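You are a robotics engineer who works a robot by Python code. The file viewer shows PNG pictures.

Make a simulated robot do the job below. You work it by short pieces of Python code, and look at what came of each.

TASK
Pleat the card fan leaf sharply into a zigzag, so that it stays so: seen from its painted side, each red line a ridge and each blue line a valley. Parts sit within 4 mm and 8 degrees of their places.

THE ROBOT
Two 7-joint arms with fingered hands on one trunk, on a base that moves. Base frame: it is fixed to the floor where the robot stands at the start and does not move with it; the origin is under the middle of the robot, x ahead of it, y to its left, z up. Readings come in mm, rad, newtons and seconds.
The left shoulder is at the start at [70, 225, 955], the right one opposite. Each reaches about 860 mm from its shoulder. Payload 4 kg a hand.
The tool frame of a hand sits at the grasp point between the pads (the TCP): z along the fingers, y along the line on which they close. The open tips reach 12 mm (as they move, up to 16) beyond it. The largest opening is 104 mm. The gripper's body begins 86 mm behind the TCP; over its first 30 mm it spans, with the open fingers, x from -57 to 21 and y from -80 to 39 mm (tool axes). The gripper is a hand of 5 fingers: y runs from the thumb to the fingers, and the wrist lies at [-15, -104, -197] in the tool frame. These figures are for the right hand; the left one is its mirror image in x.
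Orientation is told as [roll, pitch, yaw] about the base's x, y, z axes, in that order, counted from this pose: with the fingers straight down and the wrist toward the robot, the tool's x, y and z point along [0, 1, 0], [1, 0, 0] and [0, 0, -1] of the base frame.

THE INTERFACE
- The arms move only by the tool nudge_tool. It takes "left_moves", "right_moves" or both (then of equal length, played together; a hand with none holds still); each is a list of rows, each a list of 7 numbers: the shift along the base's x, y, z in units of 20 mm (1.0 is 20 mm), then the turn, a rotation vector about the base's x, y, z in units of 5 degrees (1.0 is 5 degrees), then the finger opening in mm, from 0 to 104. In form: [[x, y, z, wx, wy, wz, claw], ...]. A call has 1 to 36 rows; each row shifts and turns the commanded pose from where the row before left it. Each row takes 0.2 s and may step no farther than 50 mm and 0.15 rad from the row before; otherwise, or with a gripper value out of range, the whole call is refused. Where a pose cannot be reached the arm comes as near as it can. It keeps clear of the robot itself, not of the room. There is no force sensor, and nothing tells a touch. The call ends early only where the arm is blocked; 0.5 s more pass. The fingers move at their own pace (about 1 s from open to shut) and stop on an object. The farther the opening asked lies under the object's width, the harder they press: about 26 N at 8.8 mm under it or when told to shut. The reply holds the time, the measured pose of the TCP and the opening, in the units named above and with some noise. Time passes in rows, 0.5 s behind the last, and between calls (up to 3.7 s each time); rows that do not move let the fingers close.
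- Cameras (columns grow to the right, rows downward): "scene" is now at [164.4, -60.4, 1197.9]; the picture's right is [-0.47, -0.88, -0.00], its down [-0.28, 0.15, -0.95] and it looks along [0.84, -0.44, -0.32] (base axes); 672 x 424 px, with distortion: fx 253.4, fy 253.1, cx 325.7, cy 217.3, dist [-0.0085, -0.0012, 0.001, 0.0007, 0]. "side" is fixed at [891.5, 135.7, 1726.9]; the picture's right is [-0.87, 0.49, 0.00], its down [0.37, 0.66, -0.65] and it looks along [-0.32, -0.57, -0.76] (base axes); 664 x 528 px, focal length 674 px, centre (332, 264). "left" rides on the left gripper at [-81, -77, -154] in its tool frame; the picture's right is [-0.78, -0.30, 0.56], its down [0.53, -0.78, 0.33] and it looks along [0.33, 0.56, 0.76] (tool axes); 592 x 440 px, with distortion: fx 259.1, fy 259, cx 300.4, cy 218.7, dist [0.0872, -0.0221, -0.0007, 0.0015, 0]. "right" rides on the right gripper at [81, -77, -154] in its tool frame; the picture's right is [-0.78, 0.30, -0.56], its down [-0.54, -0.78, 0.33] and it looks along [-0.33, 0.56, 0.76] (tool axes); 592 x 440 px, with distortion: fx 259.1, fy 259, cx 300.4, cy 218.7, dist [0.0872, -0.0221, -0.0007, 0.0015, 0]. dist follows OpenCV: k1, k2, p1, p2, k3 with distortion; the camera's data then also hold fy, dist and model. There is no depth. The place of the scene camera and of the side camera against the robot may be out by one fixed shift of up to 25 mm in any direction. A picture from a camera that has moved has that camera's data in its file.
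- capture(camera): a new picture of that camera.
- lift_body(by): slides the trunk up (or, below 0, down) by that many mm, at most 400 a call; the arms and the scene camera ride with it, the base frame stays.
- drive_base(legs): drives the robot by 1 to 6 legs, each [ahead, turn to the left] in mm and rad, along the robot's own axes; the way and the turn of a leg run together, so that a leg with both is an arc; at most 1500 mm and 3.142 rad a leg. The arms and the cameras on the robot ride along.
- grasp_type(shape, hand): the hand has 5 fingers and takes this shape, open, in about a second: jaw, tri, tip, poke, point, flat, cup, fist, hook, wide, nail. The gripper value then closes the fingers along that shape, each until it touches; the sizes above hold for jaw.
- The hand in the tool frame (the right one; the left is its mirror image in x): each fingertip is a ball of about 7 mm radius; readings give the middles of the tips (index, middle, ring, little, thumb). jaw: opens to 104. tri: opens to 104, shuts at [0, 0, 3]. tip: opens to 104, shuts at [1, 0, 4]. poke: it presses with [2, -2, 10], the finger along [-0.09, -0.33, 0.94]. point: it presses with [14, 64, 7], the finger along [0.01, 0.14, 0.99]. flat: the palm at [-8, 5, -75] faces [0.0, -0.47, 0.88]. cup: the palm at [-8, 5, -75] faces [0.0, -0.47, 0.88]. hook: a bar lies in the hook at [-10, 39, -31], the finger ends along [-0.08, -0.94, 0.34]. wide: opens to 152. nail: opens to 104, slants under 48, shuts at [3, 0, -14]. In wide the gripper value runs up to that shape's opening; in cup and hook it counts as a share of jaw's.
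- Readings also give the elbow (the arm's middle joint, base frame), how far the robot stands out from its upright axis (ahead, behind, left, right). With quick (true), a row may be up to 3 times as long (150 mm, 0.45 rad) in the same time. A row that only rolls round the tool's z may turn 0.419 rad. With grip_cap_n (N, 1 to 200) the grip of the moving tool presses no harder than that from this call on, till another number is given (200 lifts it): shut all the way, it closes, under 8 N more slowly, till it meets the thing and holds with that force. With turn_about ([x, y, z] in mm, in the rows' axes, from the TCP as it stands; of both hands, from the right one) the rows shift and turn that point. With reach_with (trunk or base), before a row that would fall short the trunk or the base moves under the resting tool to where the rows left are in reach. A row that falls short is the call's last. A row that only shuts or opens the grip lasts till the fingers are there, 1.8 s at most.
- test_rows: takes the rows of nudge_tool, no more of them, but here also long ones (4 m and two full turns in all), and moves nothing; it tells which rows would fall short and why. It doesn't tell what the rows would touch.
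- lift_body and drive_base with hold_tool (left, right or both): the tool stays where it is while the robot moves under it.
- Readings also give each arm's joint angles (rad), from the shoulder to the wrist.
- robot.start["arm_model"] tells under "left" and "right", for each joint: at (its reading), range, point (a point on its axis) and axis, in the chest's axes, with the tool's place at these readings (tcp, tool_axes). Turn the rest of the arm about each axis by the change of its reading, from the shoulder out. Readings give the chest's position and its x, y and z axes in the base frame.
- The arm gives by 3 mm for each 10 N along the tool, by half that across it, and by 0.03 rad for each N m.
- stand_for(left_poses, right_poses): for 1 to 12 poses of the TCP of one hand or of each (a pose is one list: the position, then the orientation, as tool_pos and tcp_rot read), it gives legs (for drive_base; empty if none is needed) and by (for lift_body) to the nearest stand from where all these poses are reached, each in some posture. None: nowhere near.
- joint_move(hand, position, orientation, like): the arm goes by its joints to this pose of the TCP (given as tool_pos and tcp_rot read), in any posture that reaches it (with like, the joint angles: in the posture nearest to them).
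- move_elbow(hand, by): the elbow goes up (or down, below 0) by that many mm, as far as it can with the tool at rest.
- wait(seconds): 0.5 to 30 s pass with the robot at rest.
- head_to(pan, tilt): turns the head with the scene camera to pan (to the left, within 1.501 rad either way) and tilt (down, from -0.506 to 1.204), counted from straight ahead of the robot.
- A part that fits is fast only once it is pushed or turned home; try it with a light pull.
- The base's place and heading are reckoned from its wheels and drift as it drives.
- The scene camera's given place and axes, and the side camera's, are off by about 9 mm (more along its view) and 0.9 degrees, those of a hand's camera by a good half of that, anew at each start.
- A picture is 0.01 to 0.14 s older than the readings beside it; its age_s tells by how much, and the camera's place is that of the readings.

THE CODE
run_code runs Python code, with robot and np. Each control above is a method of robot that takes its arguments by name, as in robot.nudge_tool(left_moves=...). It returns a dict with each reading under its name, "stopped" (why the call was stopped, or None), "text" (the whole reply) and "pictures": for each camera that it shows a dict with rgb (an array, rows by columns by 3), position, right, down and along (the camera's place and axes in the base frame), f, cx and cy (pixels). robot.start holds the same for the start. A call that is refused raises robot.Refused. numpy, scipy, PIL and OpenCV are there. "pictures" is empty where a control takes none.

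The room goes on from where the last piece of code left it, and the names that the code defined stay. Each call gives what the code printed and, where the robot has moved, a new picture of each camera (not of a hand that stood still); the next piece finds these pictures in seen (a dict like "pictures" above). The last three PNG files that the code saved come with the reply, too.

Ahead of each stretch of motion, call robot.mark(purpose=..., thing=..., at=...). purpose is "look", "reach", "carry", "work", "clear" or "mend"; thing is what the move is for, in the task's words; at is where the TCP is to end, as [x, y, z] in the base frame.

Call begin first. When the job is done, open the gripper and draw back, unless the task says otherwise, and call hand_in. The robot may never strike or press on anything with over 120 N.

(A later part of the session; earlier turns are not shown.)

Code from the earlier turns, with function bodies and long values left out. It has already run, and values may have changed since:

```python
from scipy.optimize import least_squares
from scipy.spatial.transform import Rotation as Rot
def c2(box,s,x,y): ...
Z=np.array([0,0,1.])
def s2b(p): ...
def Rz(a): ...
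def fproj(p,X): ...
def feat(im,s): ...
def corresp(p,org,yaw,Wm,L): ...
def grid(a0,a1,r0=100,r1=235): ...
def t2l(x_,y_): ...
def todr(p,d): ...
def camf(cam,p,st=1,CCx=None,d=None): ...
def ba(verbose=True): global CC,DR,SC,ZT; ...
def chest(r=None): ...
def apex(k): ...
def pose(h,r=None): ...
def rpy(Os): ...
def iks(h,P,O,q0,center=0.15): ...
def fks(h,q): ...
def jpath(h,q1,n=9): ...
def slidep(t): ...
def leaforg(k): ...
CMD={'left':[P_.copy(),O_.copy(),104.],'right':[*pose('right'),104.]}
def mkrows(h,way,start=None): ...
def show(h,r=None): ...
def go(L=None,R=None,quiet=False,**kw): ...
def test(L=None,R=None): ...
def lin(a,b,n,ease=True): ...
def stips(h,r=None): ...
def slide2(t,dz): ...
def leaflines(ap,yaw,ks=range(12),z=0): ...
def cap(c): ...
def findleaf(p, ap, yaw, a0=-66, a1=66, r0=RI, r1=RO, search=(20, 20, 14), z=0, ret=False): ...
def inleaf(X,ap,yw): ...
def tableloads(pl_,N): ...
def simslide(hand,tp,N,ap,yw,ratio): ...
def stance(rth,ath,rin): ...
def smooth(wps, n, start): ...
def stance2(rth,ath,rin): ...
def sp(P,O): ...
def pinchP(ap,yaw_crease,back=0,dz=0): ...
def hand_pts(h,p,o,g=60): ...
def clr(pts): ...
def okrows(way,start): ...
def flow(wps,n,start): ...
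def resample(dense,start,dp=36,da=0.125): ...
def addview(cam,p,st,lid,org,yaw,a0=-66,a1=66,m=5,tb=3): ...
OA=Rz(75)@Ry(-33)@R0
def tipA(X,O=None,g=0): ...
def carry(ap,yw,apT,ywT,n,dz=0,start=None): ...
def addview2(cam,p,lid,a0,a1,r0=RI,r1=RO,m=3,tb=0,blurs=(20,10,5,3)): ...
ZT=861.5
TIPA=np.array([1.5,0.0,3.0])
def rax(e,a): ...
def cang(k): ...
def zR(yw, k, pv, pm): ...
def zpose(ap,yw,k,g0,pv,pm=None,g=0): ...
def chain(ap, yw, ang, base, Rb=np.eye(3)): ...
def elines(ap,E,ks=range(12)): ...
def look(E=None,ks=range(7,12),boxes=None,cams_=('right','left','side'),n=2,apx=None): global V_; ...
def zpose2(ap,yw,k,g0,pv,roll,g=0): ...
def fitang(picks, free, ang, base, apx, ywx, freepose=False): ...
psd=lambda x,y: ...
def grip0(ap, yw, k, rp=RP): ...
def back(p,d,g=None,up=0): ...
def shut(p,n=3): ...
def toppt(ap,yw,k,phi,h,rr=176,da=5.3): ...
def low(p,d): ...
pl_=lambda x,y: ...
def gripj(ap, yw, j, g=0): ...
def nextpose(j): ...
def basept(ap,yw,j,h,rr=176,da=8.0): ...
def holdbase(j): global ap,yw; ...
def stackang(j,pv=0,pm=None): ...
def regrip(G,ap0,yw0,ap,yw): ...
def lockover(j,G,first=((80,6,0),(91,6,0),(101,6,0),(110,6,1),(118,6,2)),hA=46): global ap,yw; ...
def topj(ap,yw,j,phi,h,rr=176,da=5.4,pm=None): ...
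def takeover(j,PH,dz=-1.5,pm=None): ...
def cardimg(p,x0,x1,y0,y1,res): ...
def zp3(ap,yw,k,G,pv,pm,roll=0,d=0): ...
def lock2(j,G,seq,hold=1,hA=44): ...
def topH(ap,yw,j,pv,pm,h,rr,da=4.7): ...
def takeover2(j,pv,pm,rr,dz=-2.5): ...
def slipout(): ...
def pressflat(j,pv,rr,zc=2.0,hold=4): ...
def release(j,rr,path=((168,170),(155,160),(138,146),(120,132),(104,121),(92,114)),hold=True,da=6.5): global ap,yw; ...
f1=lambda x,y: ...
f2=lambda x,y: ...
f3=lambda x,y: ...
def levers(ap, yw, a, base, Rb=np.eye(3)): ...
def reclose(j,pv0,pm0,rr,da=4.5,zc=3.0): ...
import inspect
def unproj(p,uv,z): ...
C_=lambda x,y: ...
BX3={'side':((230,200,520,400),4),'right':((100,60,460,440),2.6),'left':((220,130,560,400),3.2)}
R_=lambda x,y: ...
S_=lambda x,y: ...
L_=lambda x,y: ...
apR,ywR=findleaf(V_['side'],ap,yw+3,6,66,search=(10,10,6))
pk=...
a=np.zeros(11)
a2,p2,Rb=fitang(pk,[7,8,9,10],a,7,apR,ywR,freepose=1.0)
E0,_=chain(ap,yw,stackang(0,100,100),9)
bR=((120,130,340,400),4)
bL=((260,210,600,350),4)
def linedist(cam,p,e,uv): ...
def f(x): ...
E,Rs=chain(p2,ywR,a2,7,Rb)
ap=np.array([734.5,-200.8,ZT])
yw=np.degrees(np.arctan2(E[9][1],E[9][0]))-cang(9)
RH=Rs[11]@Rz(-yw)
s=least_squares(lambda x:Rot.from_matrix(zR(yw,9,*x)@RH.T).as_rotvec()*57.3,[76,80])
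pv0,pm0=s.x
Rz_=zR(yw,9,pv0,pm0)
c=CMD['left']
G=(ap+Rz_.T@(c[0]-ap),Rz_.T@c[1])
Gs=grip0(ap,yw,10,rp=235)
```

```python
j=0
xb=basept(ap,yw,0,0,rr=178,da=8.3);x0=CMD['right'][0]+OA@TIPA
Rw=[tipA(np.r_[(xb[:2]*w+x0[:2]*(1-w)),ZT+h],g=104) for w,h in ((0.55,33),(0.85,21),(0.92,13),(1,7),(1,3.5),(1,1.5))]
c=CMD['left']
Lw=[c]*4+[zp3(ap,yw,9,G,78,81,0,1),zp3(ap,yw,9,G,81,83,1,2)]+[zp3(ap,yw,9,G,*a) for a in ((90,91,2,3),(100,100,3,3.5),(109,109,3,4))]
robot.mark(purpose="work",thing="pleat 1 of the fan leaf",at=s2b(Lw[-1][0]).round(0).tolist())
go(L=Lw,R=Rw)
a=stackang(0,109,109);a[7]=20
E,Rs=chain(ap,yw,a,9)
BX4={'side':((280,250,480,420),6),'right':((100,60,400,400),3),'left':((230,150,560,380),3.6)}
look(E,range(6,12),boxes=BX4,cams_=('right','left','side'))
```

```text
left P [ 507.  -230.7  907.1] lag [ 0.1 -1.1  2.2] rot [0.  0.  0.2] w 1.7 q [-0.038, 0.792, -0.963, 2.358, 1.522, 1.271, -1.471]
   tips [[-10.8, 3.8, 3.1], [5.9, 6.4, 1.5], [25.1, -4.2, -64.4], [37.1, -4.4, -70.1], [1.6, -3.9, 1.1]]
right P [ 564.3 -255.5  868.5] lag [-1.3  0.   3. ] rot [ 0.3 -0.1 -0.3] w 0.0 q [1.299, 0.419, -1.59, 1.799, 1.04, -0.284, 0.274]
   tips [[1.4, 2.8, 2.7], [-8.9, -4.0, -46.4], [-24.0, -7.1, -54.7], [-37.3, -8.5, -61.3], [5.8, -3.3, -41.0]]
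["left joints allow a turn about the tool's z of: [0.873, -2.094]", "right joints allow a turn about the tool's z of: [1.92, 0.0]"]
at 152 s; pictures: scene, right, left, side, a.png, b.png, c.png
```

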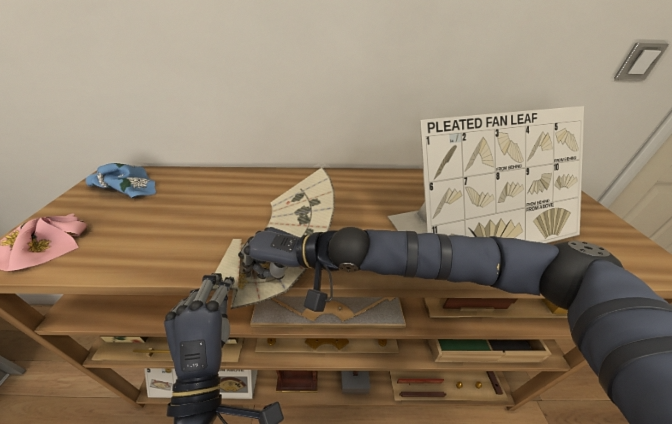

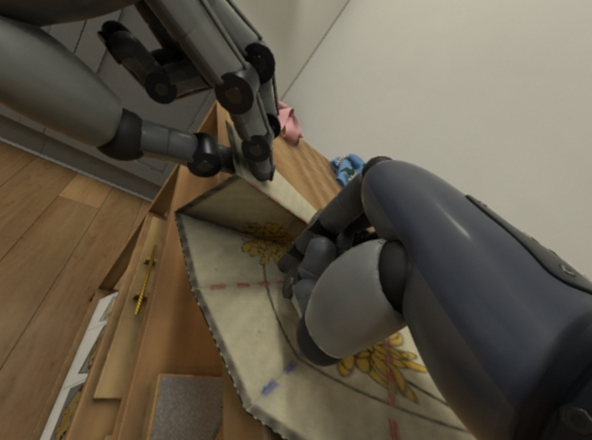

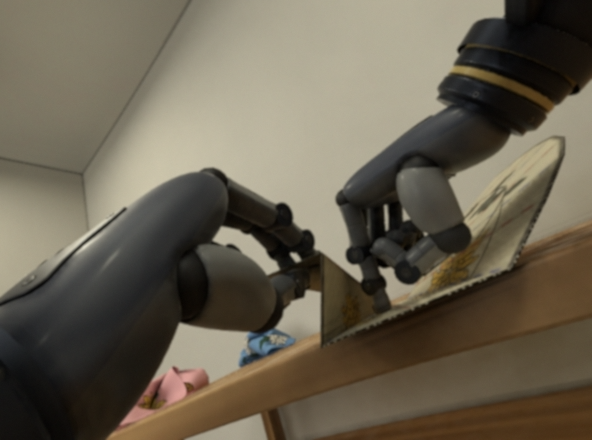

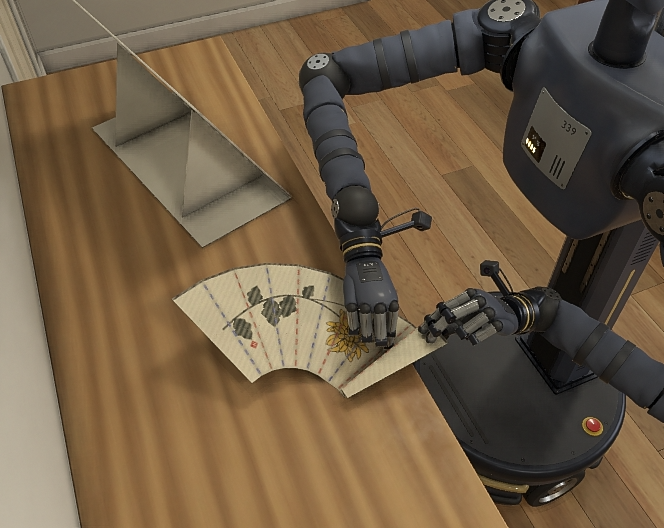

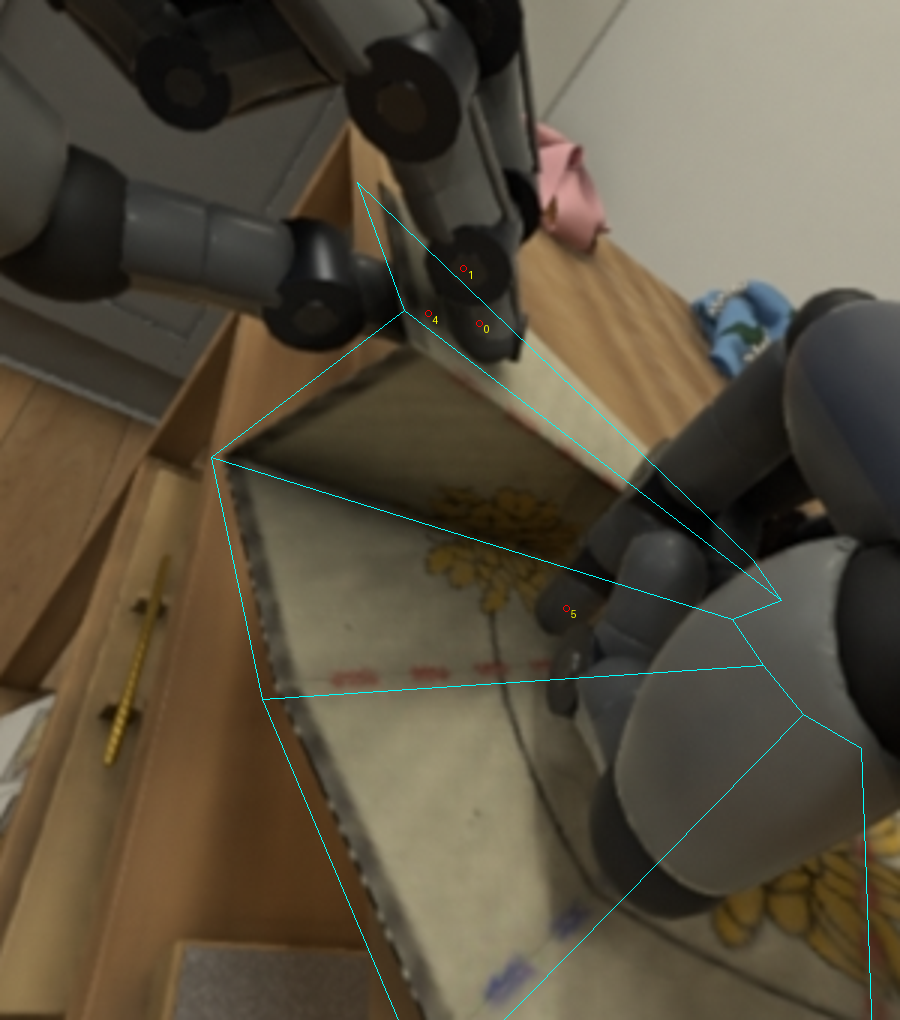

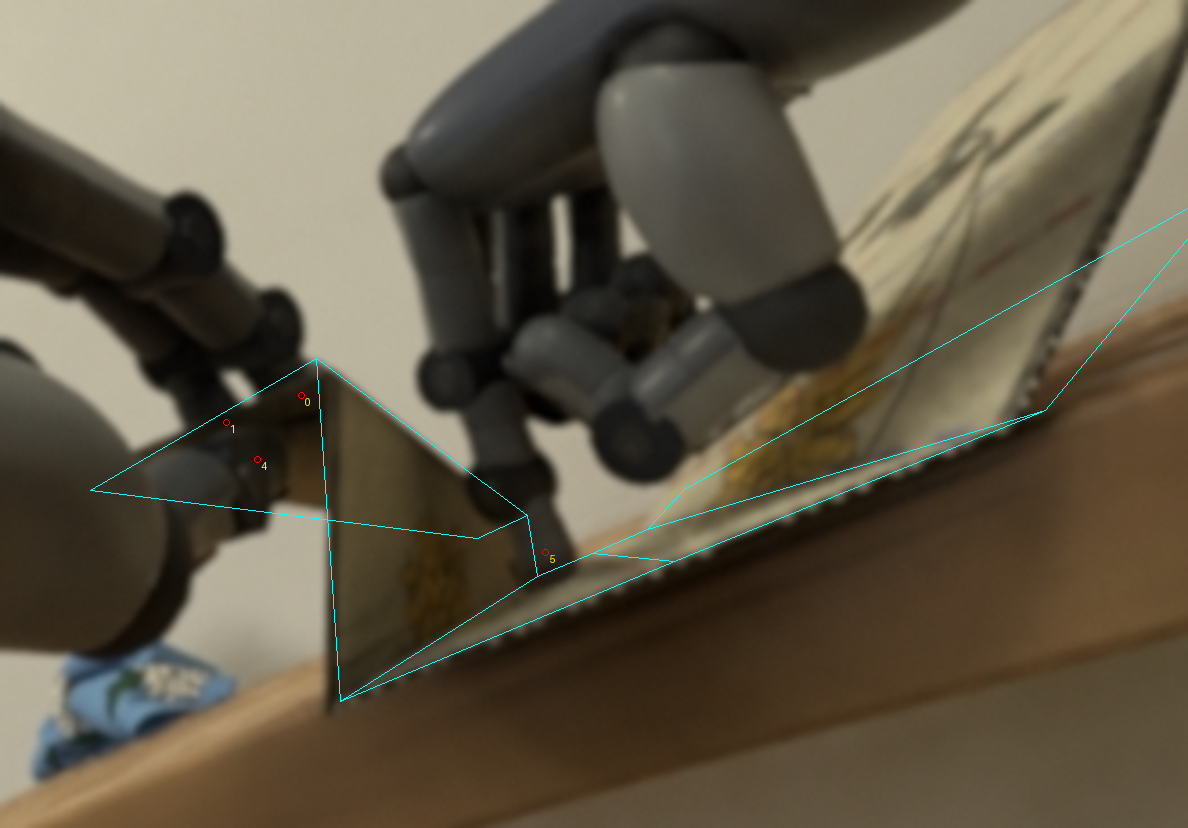

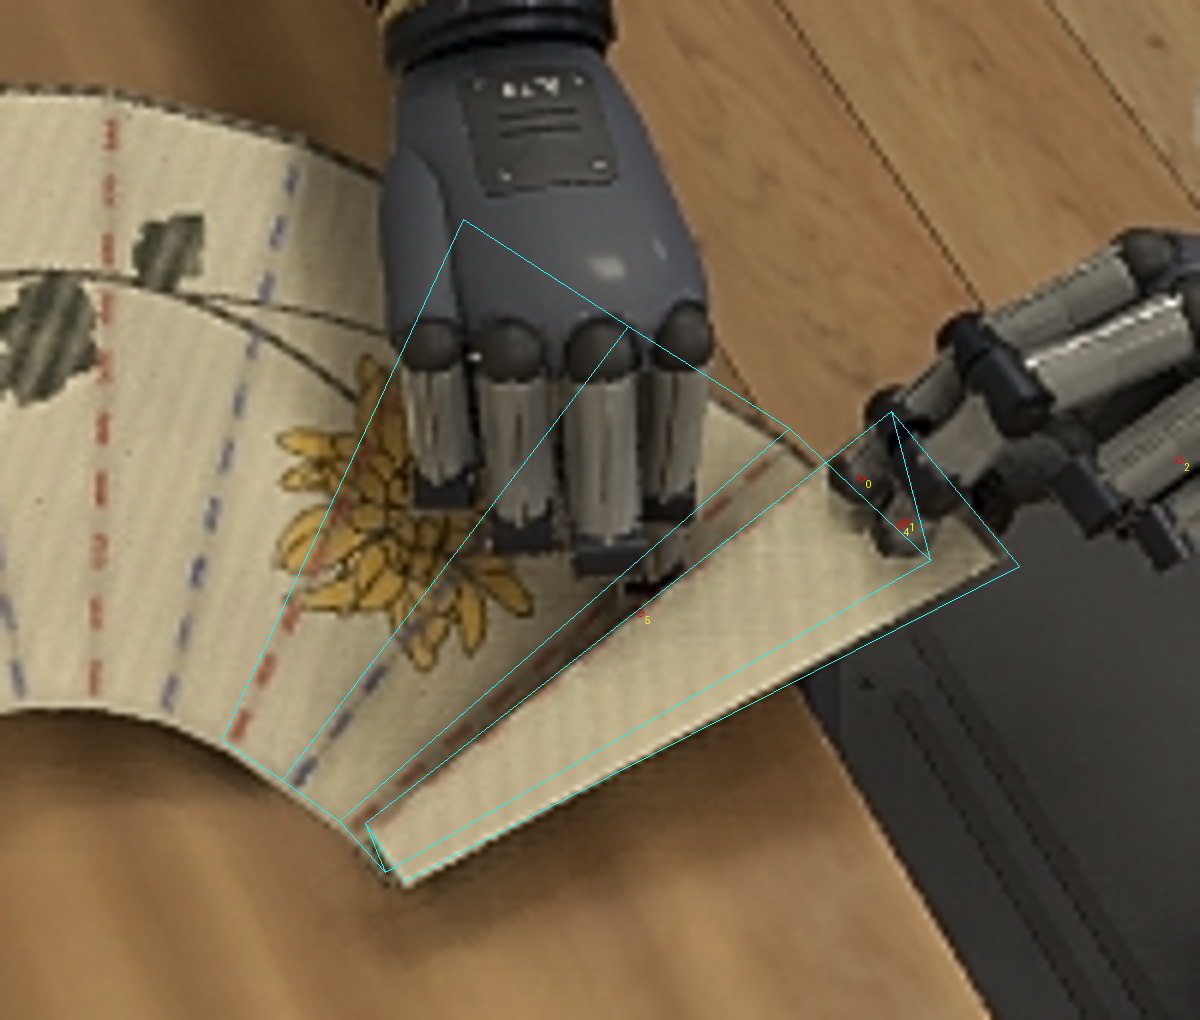

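```python
def PK(BXx):
    return [ (lambda x,y,c_=c_:c2(*BXx[c_],x,y)) for c_ in ('right','left','side')]
R_,L_,S_=PK(BX4)
pk=[(V_['right'],9,250,R_(225,458)),(V_['right'],8,250,R_(275,696)),(V_['right'],10,250,R_(420,347)),(V_['right'],11,250,R_(380,183)),
(V_['side'],11,250,S_(1011,559)),(V_['side'],11,85,S_(408,886)),(V_['side'],10,85,S_(371,827)),
(V_['left'],9,250,L_(329,713)),(V_['left'],10,250,L_(328,362)),(V_['left'],7,250,L_(1024,425))]
a2,p2,Rb=fitang(pk,[9,10],a,9,ap,yw,freepose=0.5)
E,Rs=chain(p2,yw,a2,9,Rb)
print(p2,[ (k,inleaf(p2+250*E[k],ap,yw)[0].round(1).tolist()) for k in range(7,12)])
print(inleaf(stips('right'),ap,yw)[0].round(1),inleaf(stips('left'),ap,yw).round(1))
```

```text
angles [ 1.139e+02 -1.081e+02  2.400e+00  2.600e+00 -3.000e-01  2.000e-01
 -1.000e-01 -0.000e+00] res [-0.3 -0.3  0.2 -1.4 -2.4 -3.5 -0.3 -0.2 -0.9 -0.1 -2.   0.2 -2.2  1.
  2.  -1.4  2.4  1.4  0.4  0.1]
[ 736.89443357 -198.23497461  861.2269009 ] [(7, [246.6, -18.2, -1.1]), (8, [246.9, -30.4, -1.0]), (9, [247.2, -42.5, -0.9]), (10, [242.6, -37.6, 46.6]), (11, [242.2, -49.9, 51.3])]
[177.9 -34.4   6.3] [[226.3 -40.7  49. ]
 [226.5 -45.   51.3]
 [293.7 -48.8  54.1]
 [300.2 -51.1  54.7]
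 [229.1 -43.8  41.5]]
at 152 s; pictures: none, as the robot has not moved
```

```python
ap=np.r_[p2[:2],ZT]
Rz_=zR(yw,9,114,108);c=CMD['left']
G=(ap+Rz_.T@(c[0]+Z*3-ap),Rz_.T@c[1])
lock2(0,G,((117,111,0,3),(122,117,0,3),(128,123,0,2.2),(134,129,0,1.3),(140,135,0,0.5)))
a=stackang(0,140,135);E,Rs=chain(ap,yw,a,9)
look(E,range(7,12),boxes=BX4,cams_=('right','left','side'))
```

```text
left P [ 507.8 -247.4  894.8] lag [0.1 0.1 1. ] rot [-0.2 -0.2  0. ] w 3.4 q [-0.012, 0.66, -1.018, 2.25, 1.396, 1.333, -1.491]
   tips [[-10.9, 3.6, 1.9], [10.6, 6.1, 1.9], [25.1, -4.2, -64.4], [37.1, -4.4, -70.1], [1.0, -4.7, 1.6]]
right P [ 566.4 -271.2  908.7] lag [-3.3 -0.2 -0.8] rot [-0.1 -0.1 -0.2] w 0.0 q [1.438, 0.469, -1.621, 1.852, 1.168, -0.286, 0.276]
   tips [[1.8, -0.2, 2.3], [-8.9, -4.0, -46.4], [-24.0, -7.1, -54.7], [-37.3, -8.5, -61.3], [5.8, -3.3, -41.0]]
["left joints allow a turn about the tool's z of: [1.047, -2.094]", "right joints allow a turn about the tool's z of: [2.793, 0.0]"]
at 154 s; pictures: scene, right, left, side, a.png, b.png, c.png
```

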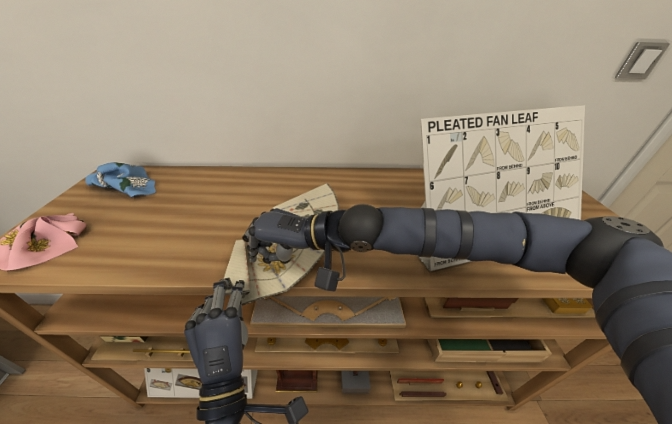

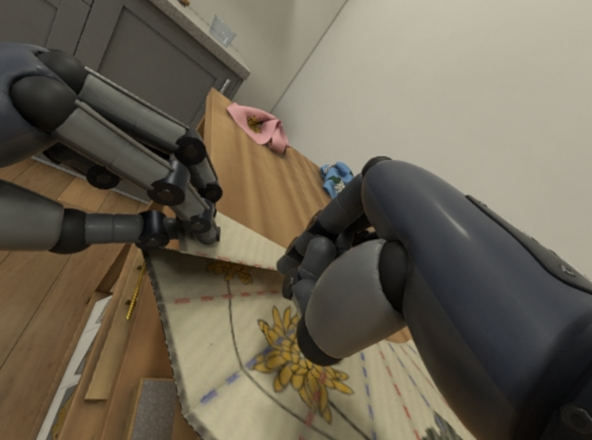

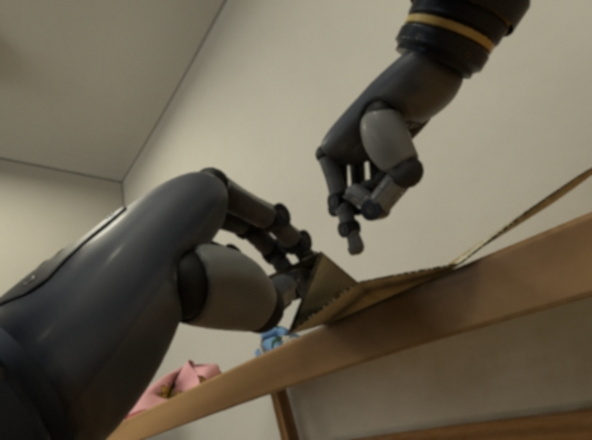

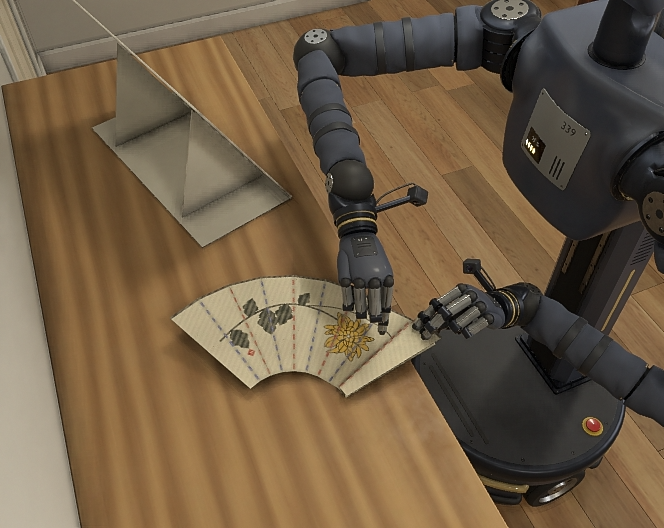

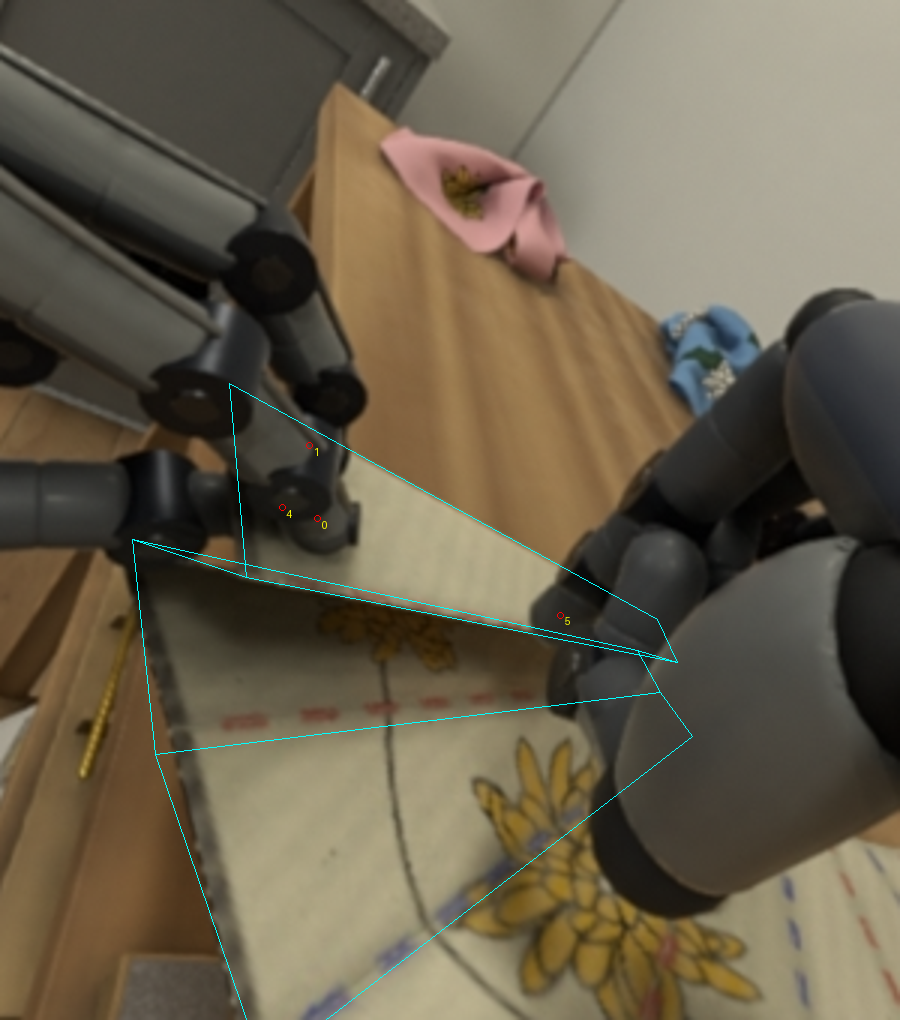

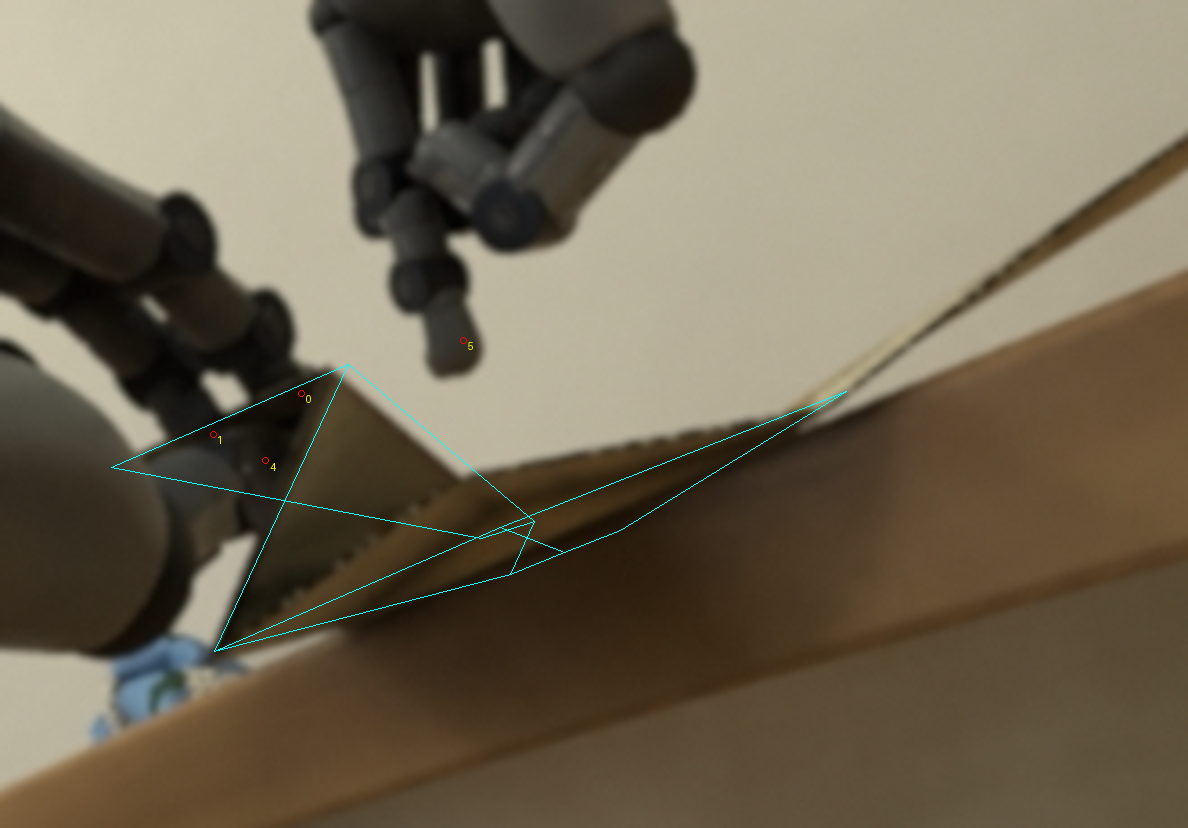

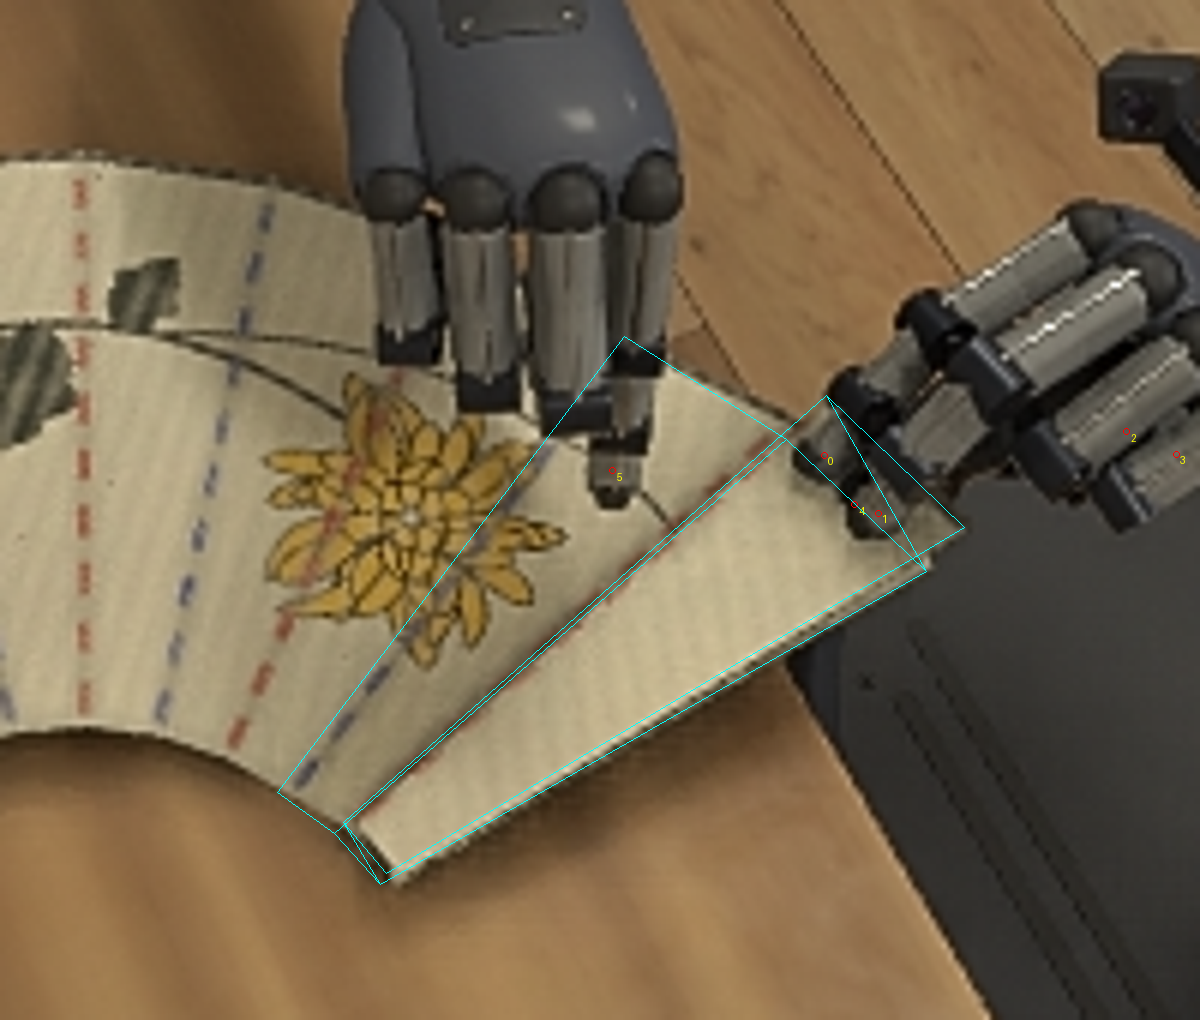

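```python
ap=ap+[-1.5,-0.5,0]
def slipout2(j,pv,rr,zc=2.5):
    c=CMD['left'];a=CMD['right']
    Lw=[back(c,0,10,2.5),back(c,0,11,3),back(c,5,12,3.5),back(c,17,13,3.5),back(c,33,16,3)]
    a1=(a[0]-Z*1.0,a[1],104);Rw=[a1]*5
    x0=a1[0]+OA@TIPA;p0=topH(ap,yw,j,pv,pv,0,rr);h0=x0[2]-p0[2]
    for p,h in ((pv+8,h0),(pv+16,h0*0.6+1.4),(min(pv+24,168),3.0),(172.5,2.5)):
        q_=topH(ap,yw,j,p,p,0,rr);Rw.append(tipA(np.r_[x0[:2]+(q_-p0)[:2],q_[2]+h],g=104))
    xe=Rw[-1][0]+OA@TIPA
    Rw+=[tipA(np.r_[xe[:2],ZT+(zc+6.5)/2],g=104),tipA(np.r_[xe[:2],ZT+zc],g=104)]
    Gs=grip0(ap,yw,8-2*j,rp=235);pre=back((Gs[0]+Z*2.5,Gs[1],22),36,22)
    Lw+=lin(Lw[-1],pre,6)
    go(L=Lw,R=Rw);print(inleaf(stips('right'),ap,yw)[0].round(1))
takeover2(0,139,134,176)
slipout2(0,140,176)
a=stackang(0,172.5,172.5);a[7]=30;E,Rs=chain(ap,yw,a,9)
look(E,range(7,12),boxes=BX4,cams_=('right','left','side'))
```

```text
top [[174.2 -37.6  26.3]]
right P [ 567.  -240.9  893.6] lag [ 0.  -0.   3.3] rot [ 0.2 -0.2 -0.1] w 0.0 q [1.354, 0.38, -1.574, 1.792, 1.047, -0.323, 0.328]
   tips [[1.8, -0.2, 2.3], [-8.9, -4.0, -46.4], [-24.0, -7.1, -54.7], [-37.3, -8.5, -61.3], [5.8, -3.3, -41.0]]
["right joints allow a turn about the tool's z of: [2.793, 0.0]"]
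left P [ 471.4 -269.8  864. ] lag [0.6 0.1 0.5] rot [ 0.2 -0.1 -0.1] w 22.6 q [-0.047, 0.548, -1.108, 2.042, 1.105, 1.489, -1.452]
   tips [[-9.5, 17.8, 3.3], [8.4, 17.5, 3.7], [25.4, -6.2, -56.2], [36.6, -7.8, -61.7], [-0.2, -19.2, 3.3]]
right P [ 565.4 -248.5  873.1] lag [-2.1  0.8  6.6] rot [ 0.5 -0.2 -0.1] w 0.0 q [1.321, 0.4, -1.6, 1.784, 1.038, -0.276, 0.297]
   tips [[2.3, 2.1, 4.2], [-8.9, -4.0, -46.4], [-24.0, -7.1, -54.7], [-37.3, -8.5, -61.3], [5.8, -3.3, -41.0]]
["left joints allow a turn about the tool's z of: [1.396, -2.443]", "right joints allow a turn about the tool's z of: [1.745, 0.0]"]
[177.  -36.1   9.3]
at 159 s; pictures: scene, right, left, side, a.png, b.png, c.png
```

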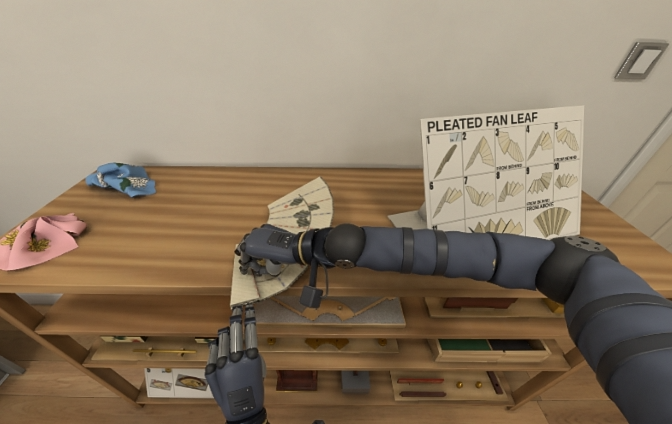

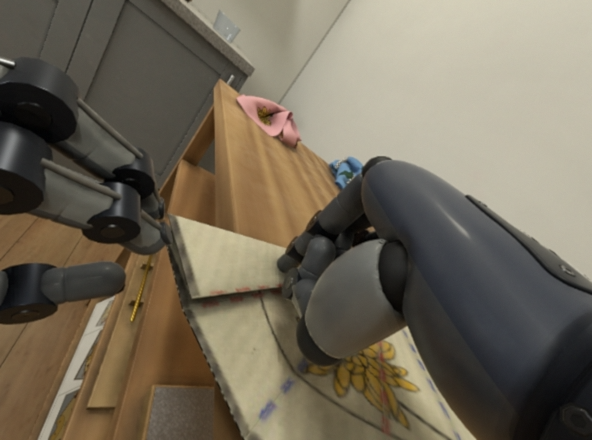

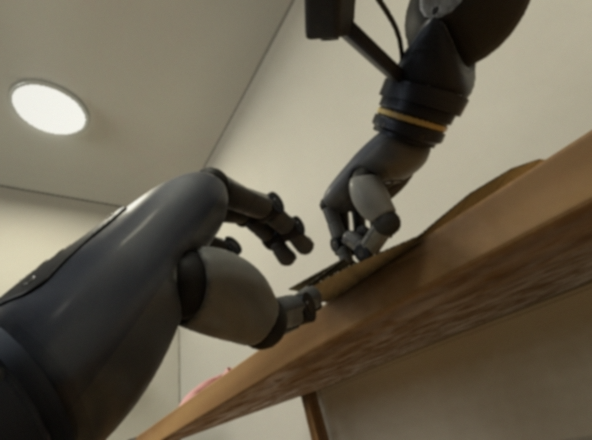

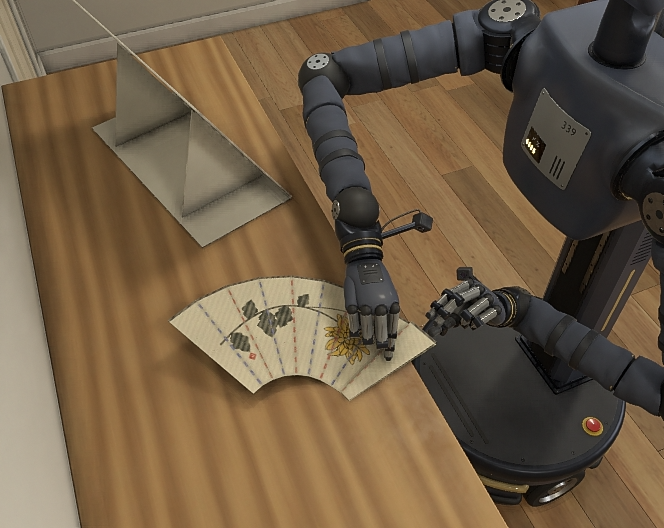

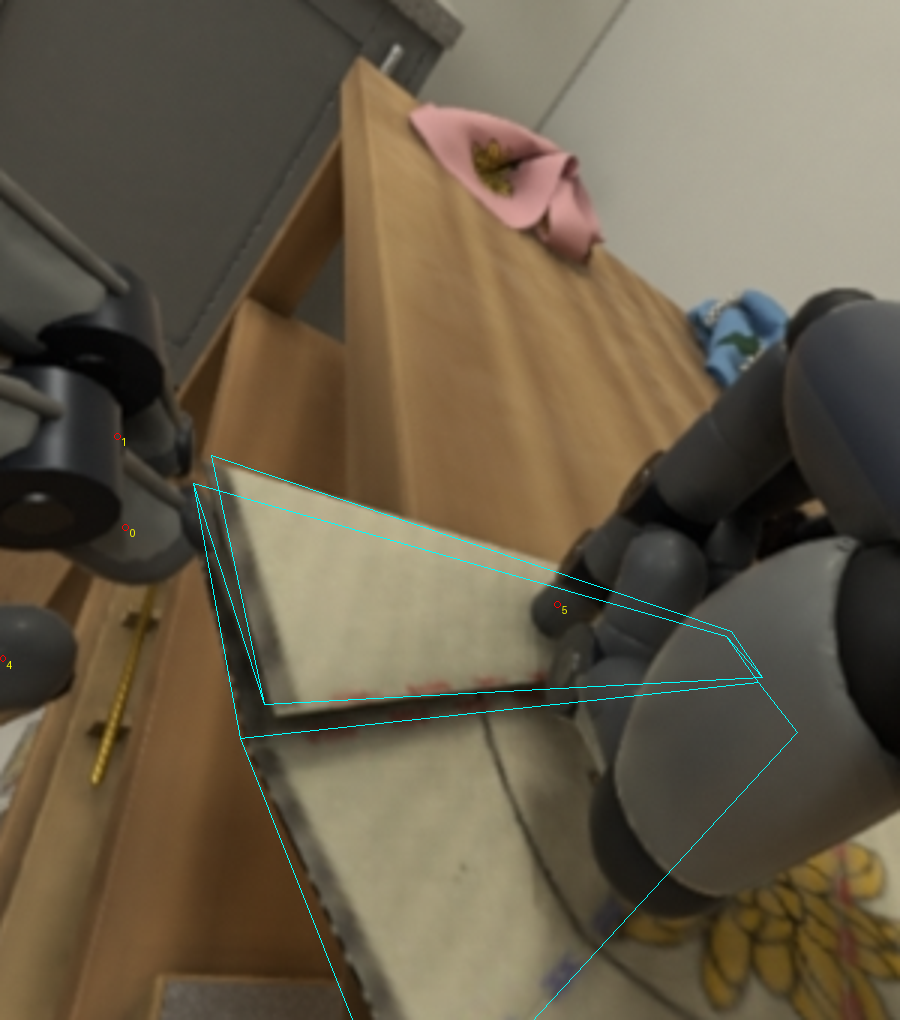

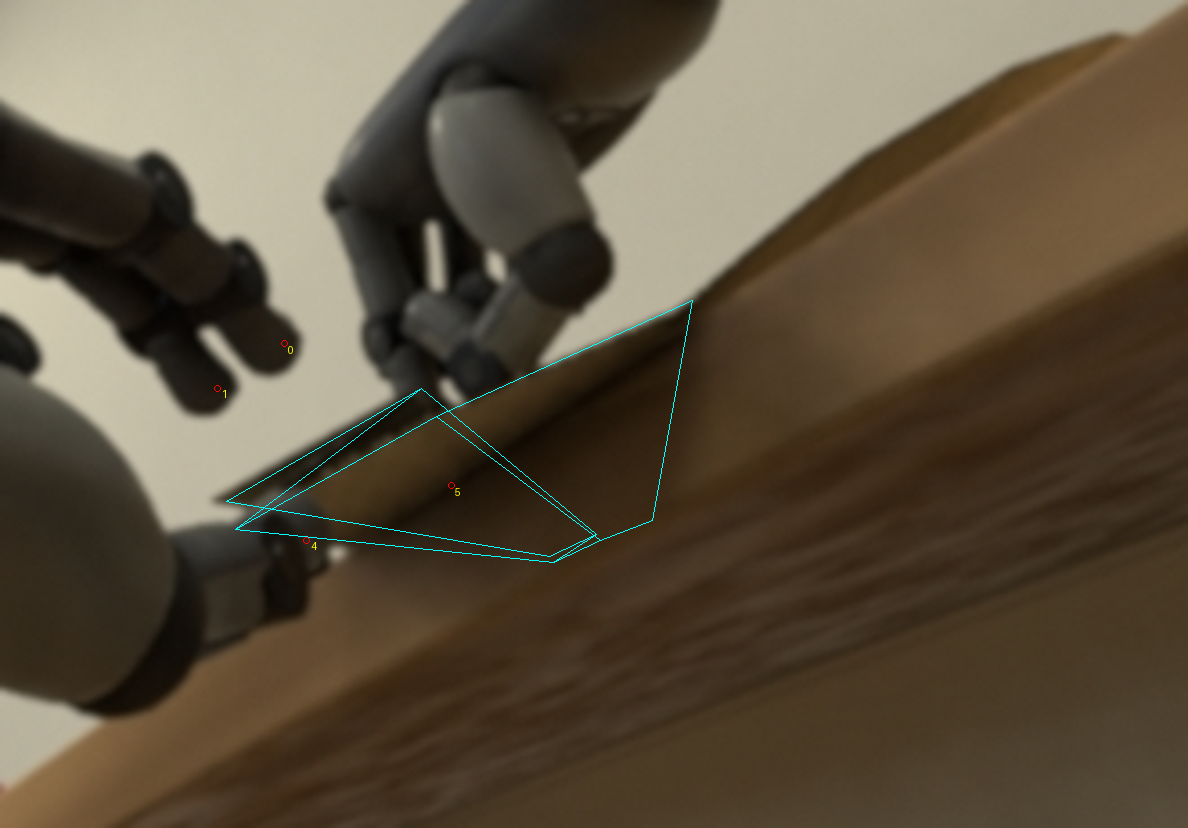

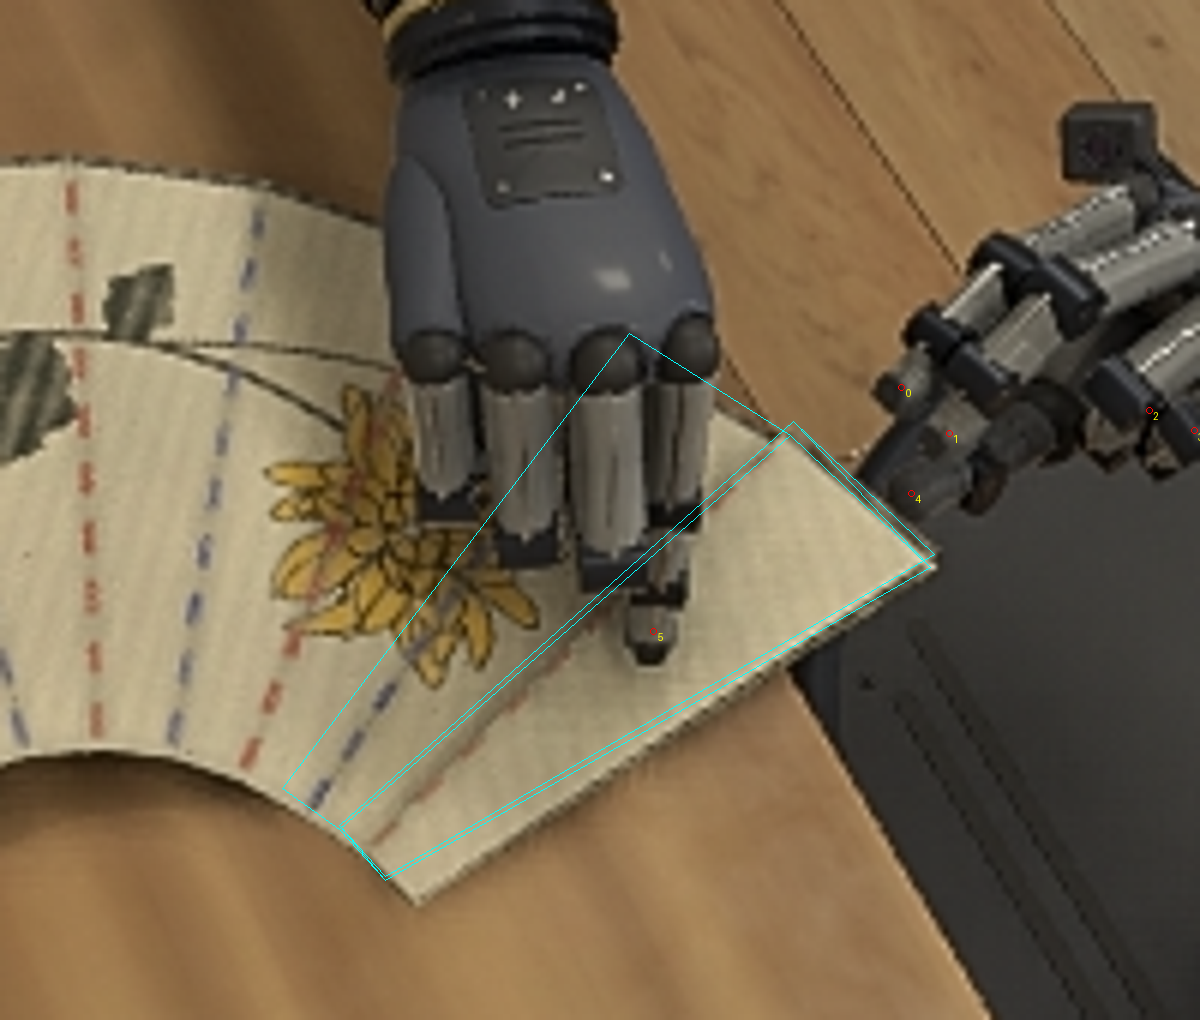

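```python
pk=[(V_['right'],10,250,R_(261,718)),(V_['right'],11,250,R_(208,456)),(V_['right'],8,250,R_(238,745)),
(V_['side'],11,250,S_(935,566)),(V_['side'],11,85,S_(418,906)),(V_['side'],10,85,S_(372,853)),(V_['side'],10,250,S_(790,430)),(V_['side'],0,250,(169,321.5)),(V_['side'],0,85,(251.5,394)),
(V_['left'],11,250,L_(213,498)),(V_['left'],7,250,L_(695,293))]
a2,p2,Rb=fitang(pk,[7,9,10],a,9,ap,yw,freepose=0.2)
yw=yw+np.degrees(Rot.from_matrix(Rb).as_rotvec()[2]);ap=np.r_[p2[:2],ZT];print(ap,yw)
print(inleaf(stips('right'),ap,yw)[0].round(1),inleaf(stips('left'),ap,yw).round(1))
```

```text
angles [  12.   173.8 -167.6   -3.3    9.1   -7.7   -3.5    0.2    2.4] res [-0.3 -0.2 -1.2 -0.8  0.6  0.3  0.3 -2.8 -2.2 -0.6 -2.6  0.2 -0.  -0.5
 -2.3  0.1  0.2 -0.2  2.8  0.2 -1.2  1.3]
[ 732.09664158 -189.63197887  861.5       ] -126.65430102150835
[176.4 -35.4   9.3] [[270.  -34.2  20.3]
 [268.9 -38.   20. ]
 [329.  -41.1  -3.8]
 [335.2 -42.9  -5.4]
 [269.4 -36.2 -16.7]]
at 159 s; pictures: none, as the robot has not moved
```

```python
Wp=np.array([0.05,0.05,3,3,5,0.1])
def fitflat(pk,free,a,base,ap,yw):
    a2,p2,Rb=fitang(pk,free,a,base,ap,yw,freepose=Wp)
    return a2,np.r_[p2[:2],ZT],yw+np.degrees(Rot.from_matrix(Rb).as_rotvec()[2])
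_fa=inspect.getsource(fitang).replace('if freepose:','if freepose is not False:').replace('6 if freepose else 0','6 if freepose is not False else 0');exec(_fa)
a2,ap,yw=fitflat(pk,[7,8,9,10],a,9,ap,yw);print(ap,yw)
E,Rs=chain(ap,yw,a2,9)
look(E,range(0,12),boxes={'side':((160,260,460,420),4),'scene':((210,160,350,320),6),'right':BX4['right']},cams_=('right','scene','side'))
```

```text
angles [ 1.080e+01  3.900e+00  1.738e+02 -1.712e+02 -1.300e+00  4.000e+00
 -1.000e-01  2.000e-01 -2.000e-01  9.000e-01] res [ 0.   0.1 -3.1 -0.8  1.  -0.   0.7 -3.1 -0.7 -1.2 -1.4 -0.3 -0.1 -0.5
 -2.7  0.2  1.1 -0.4  2.4  0.1 -2.1  1.3]
[ 730.74865387 -185.66188766  861.5       ] -125.77578434864685
at 159 s; pictures: a.png, b.png, c.png
```

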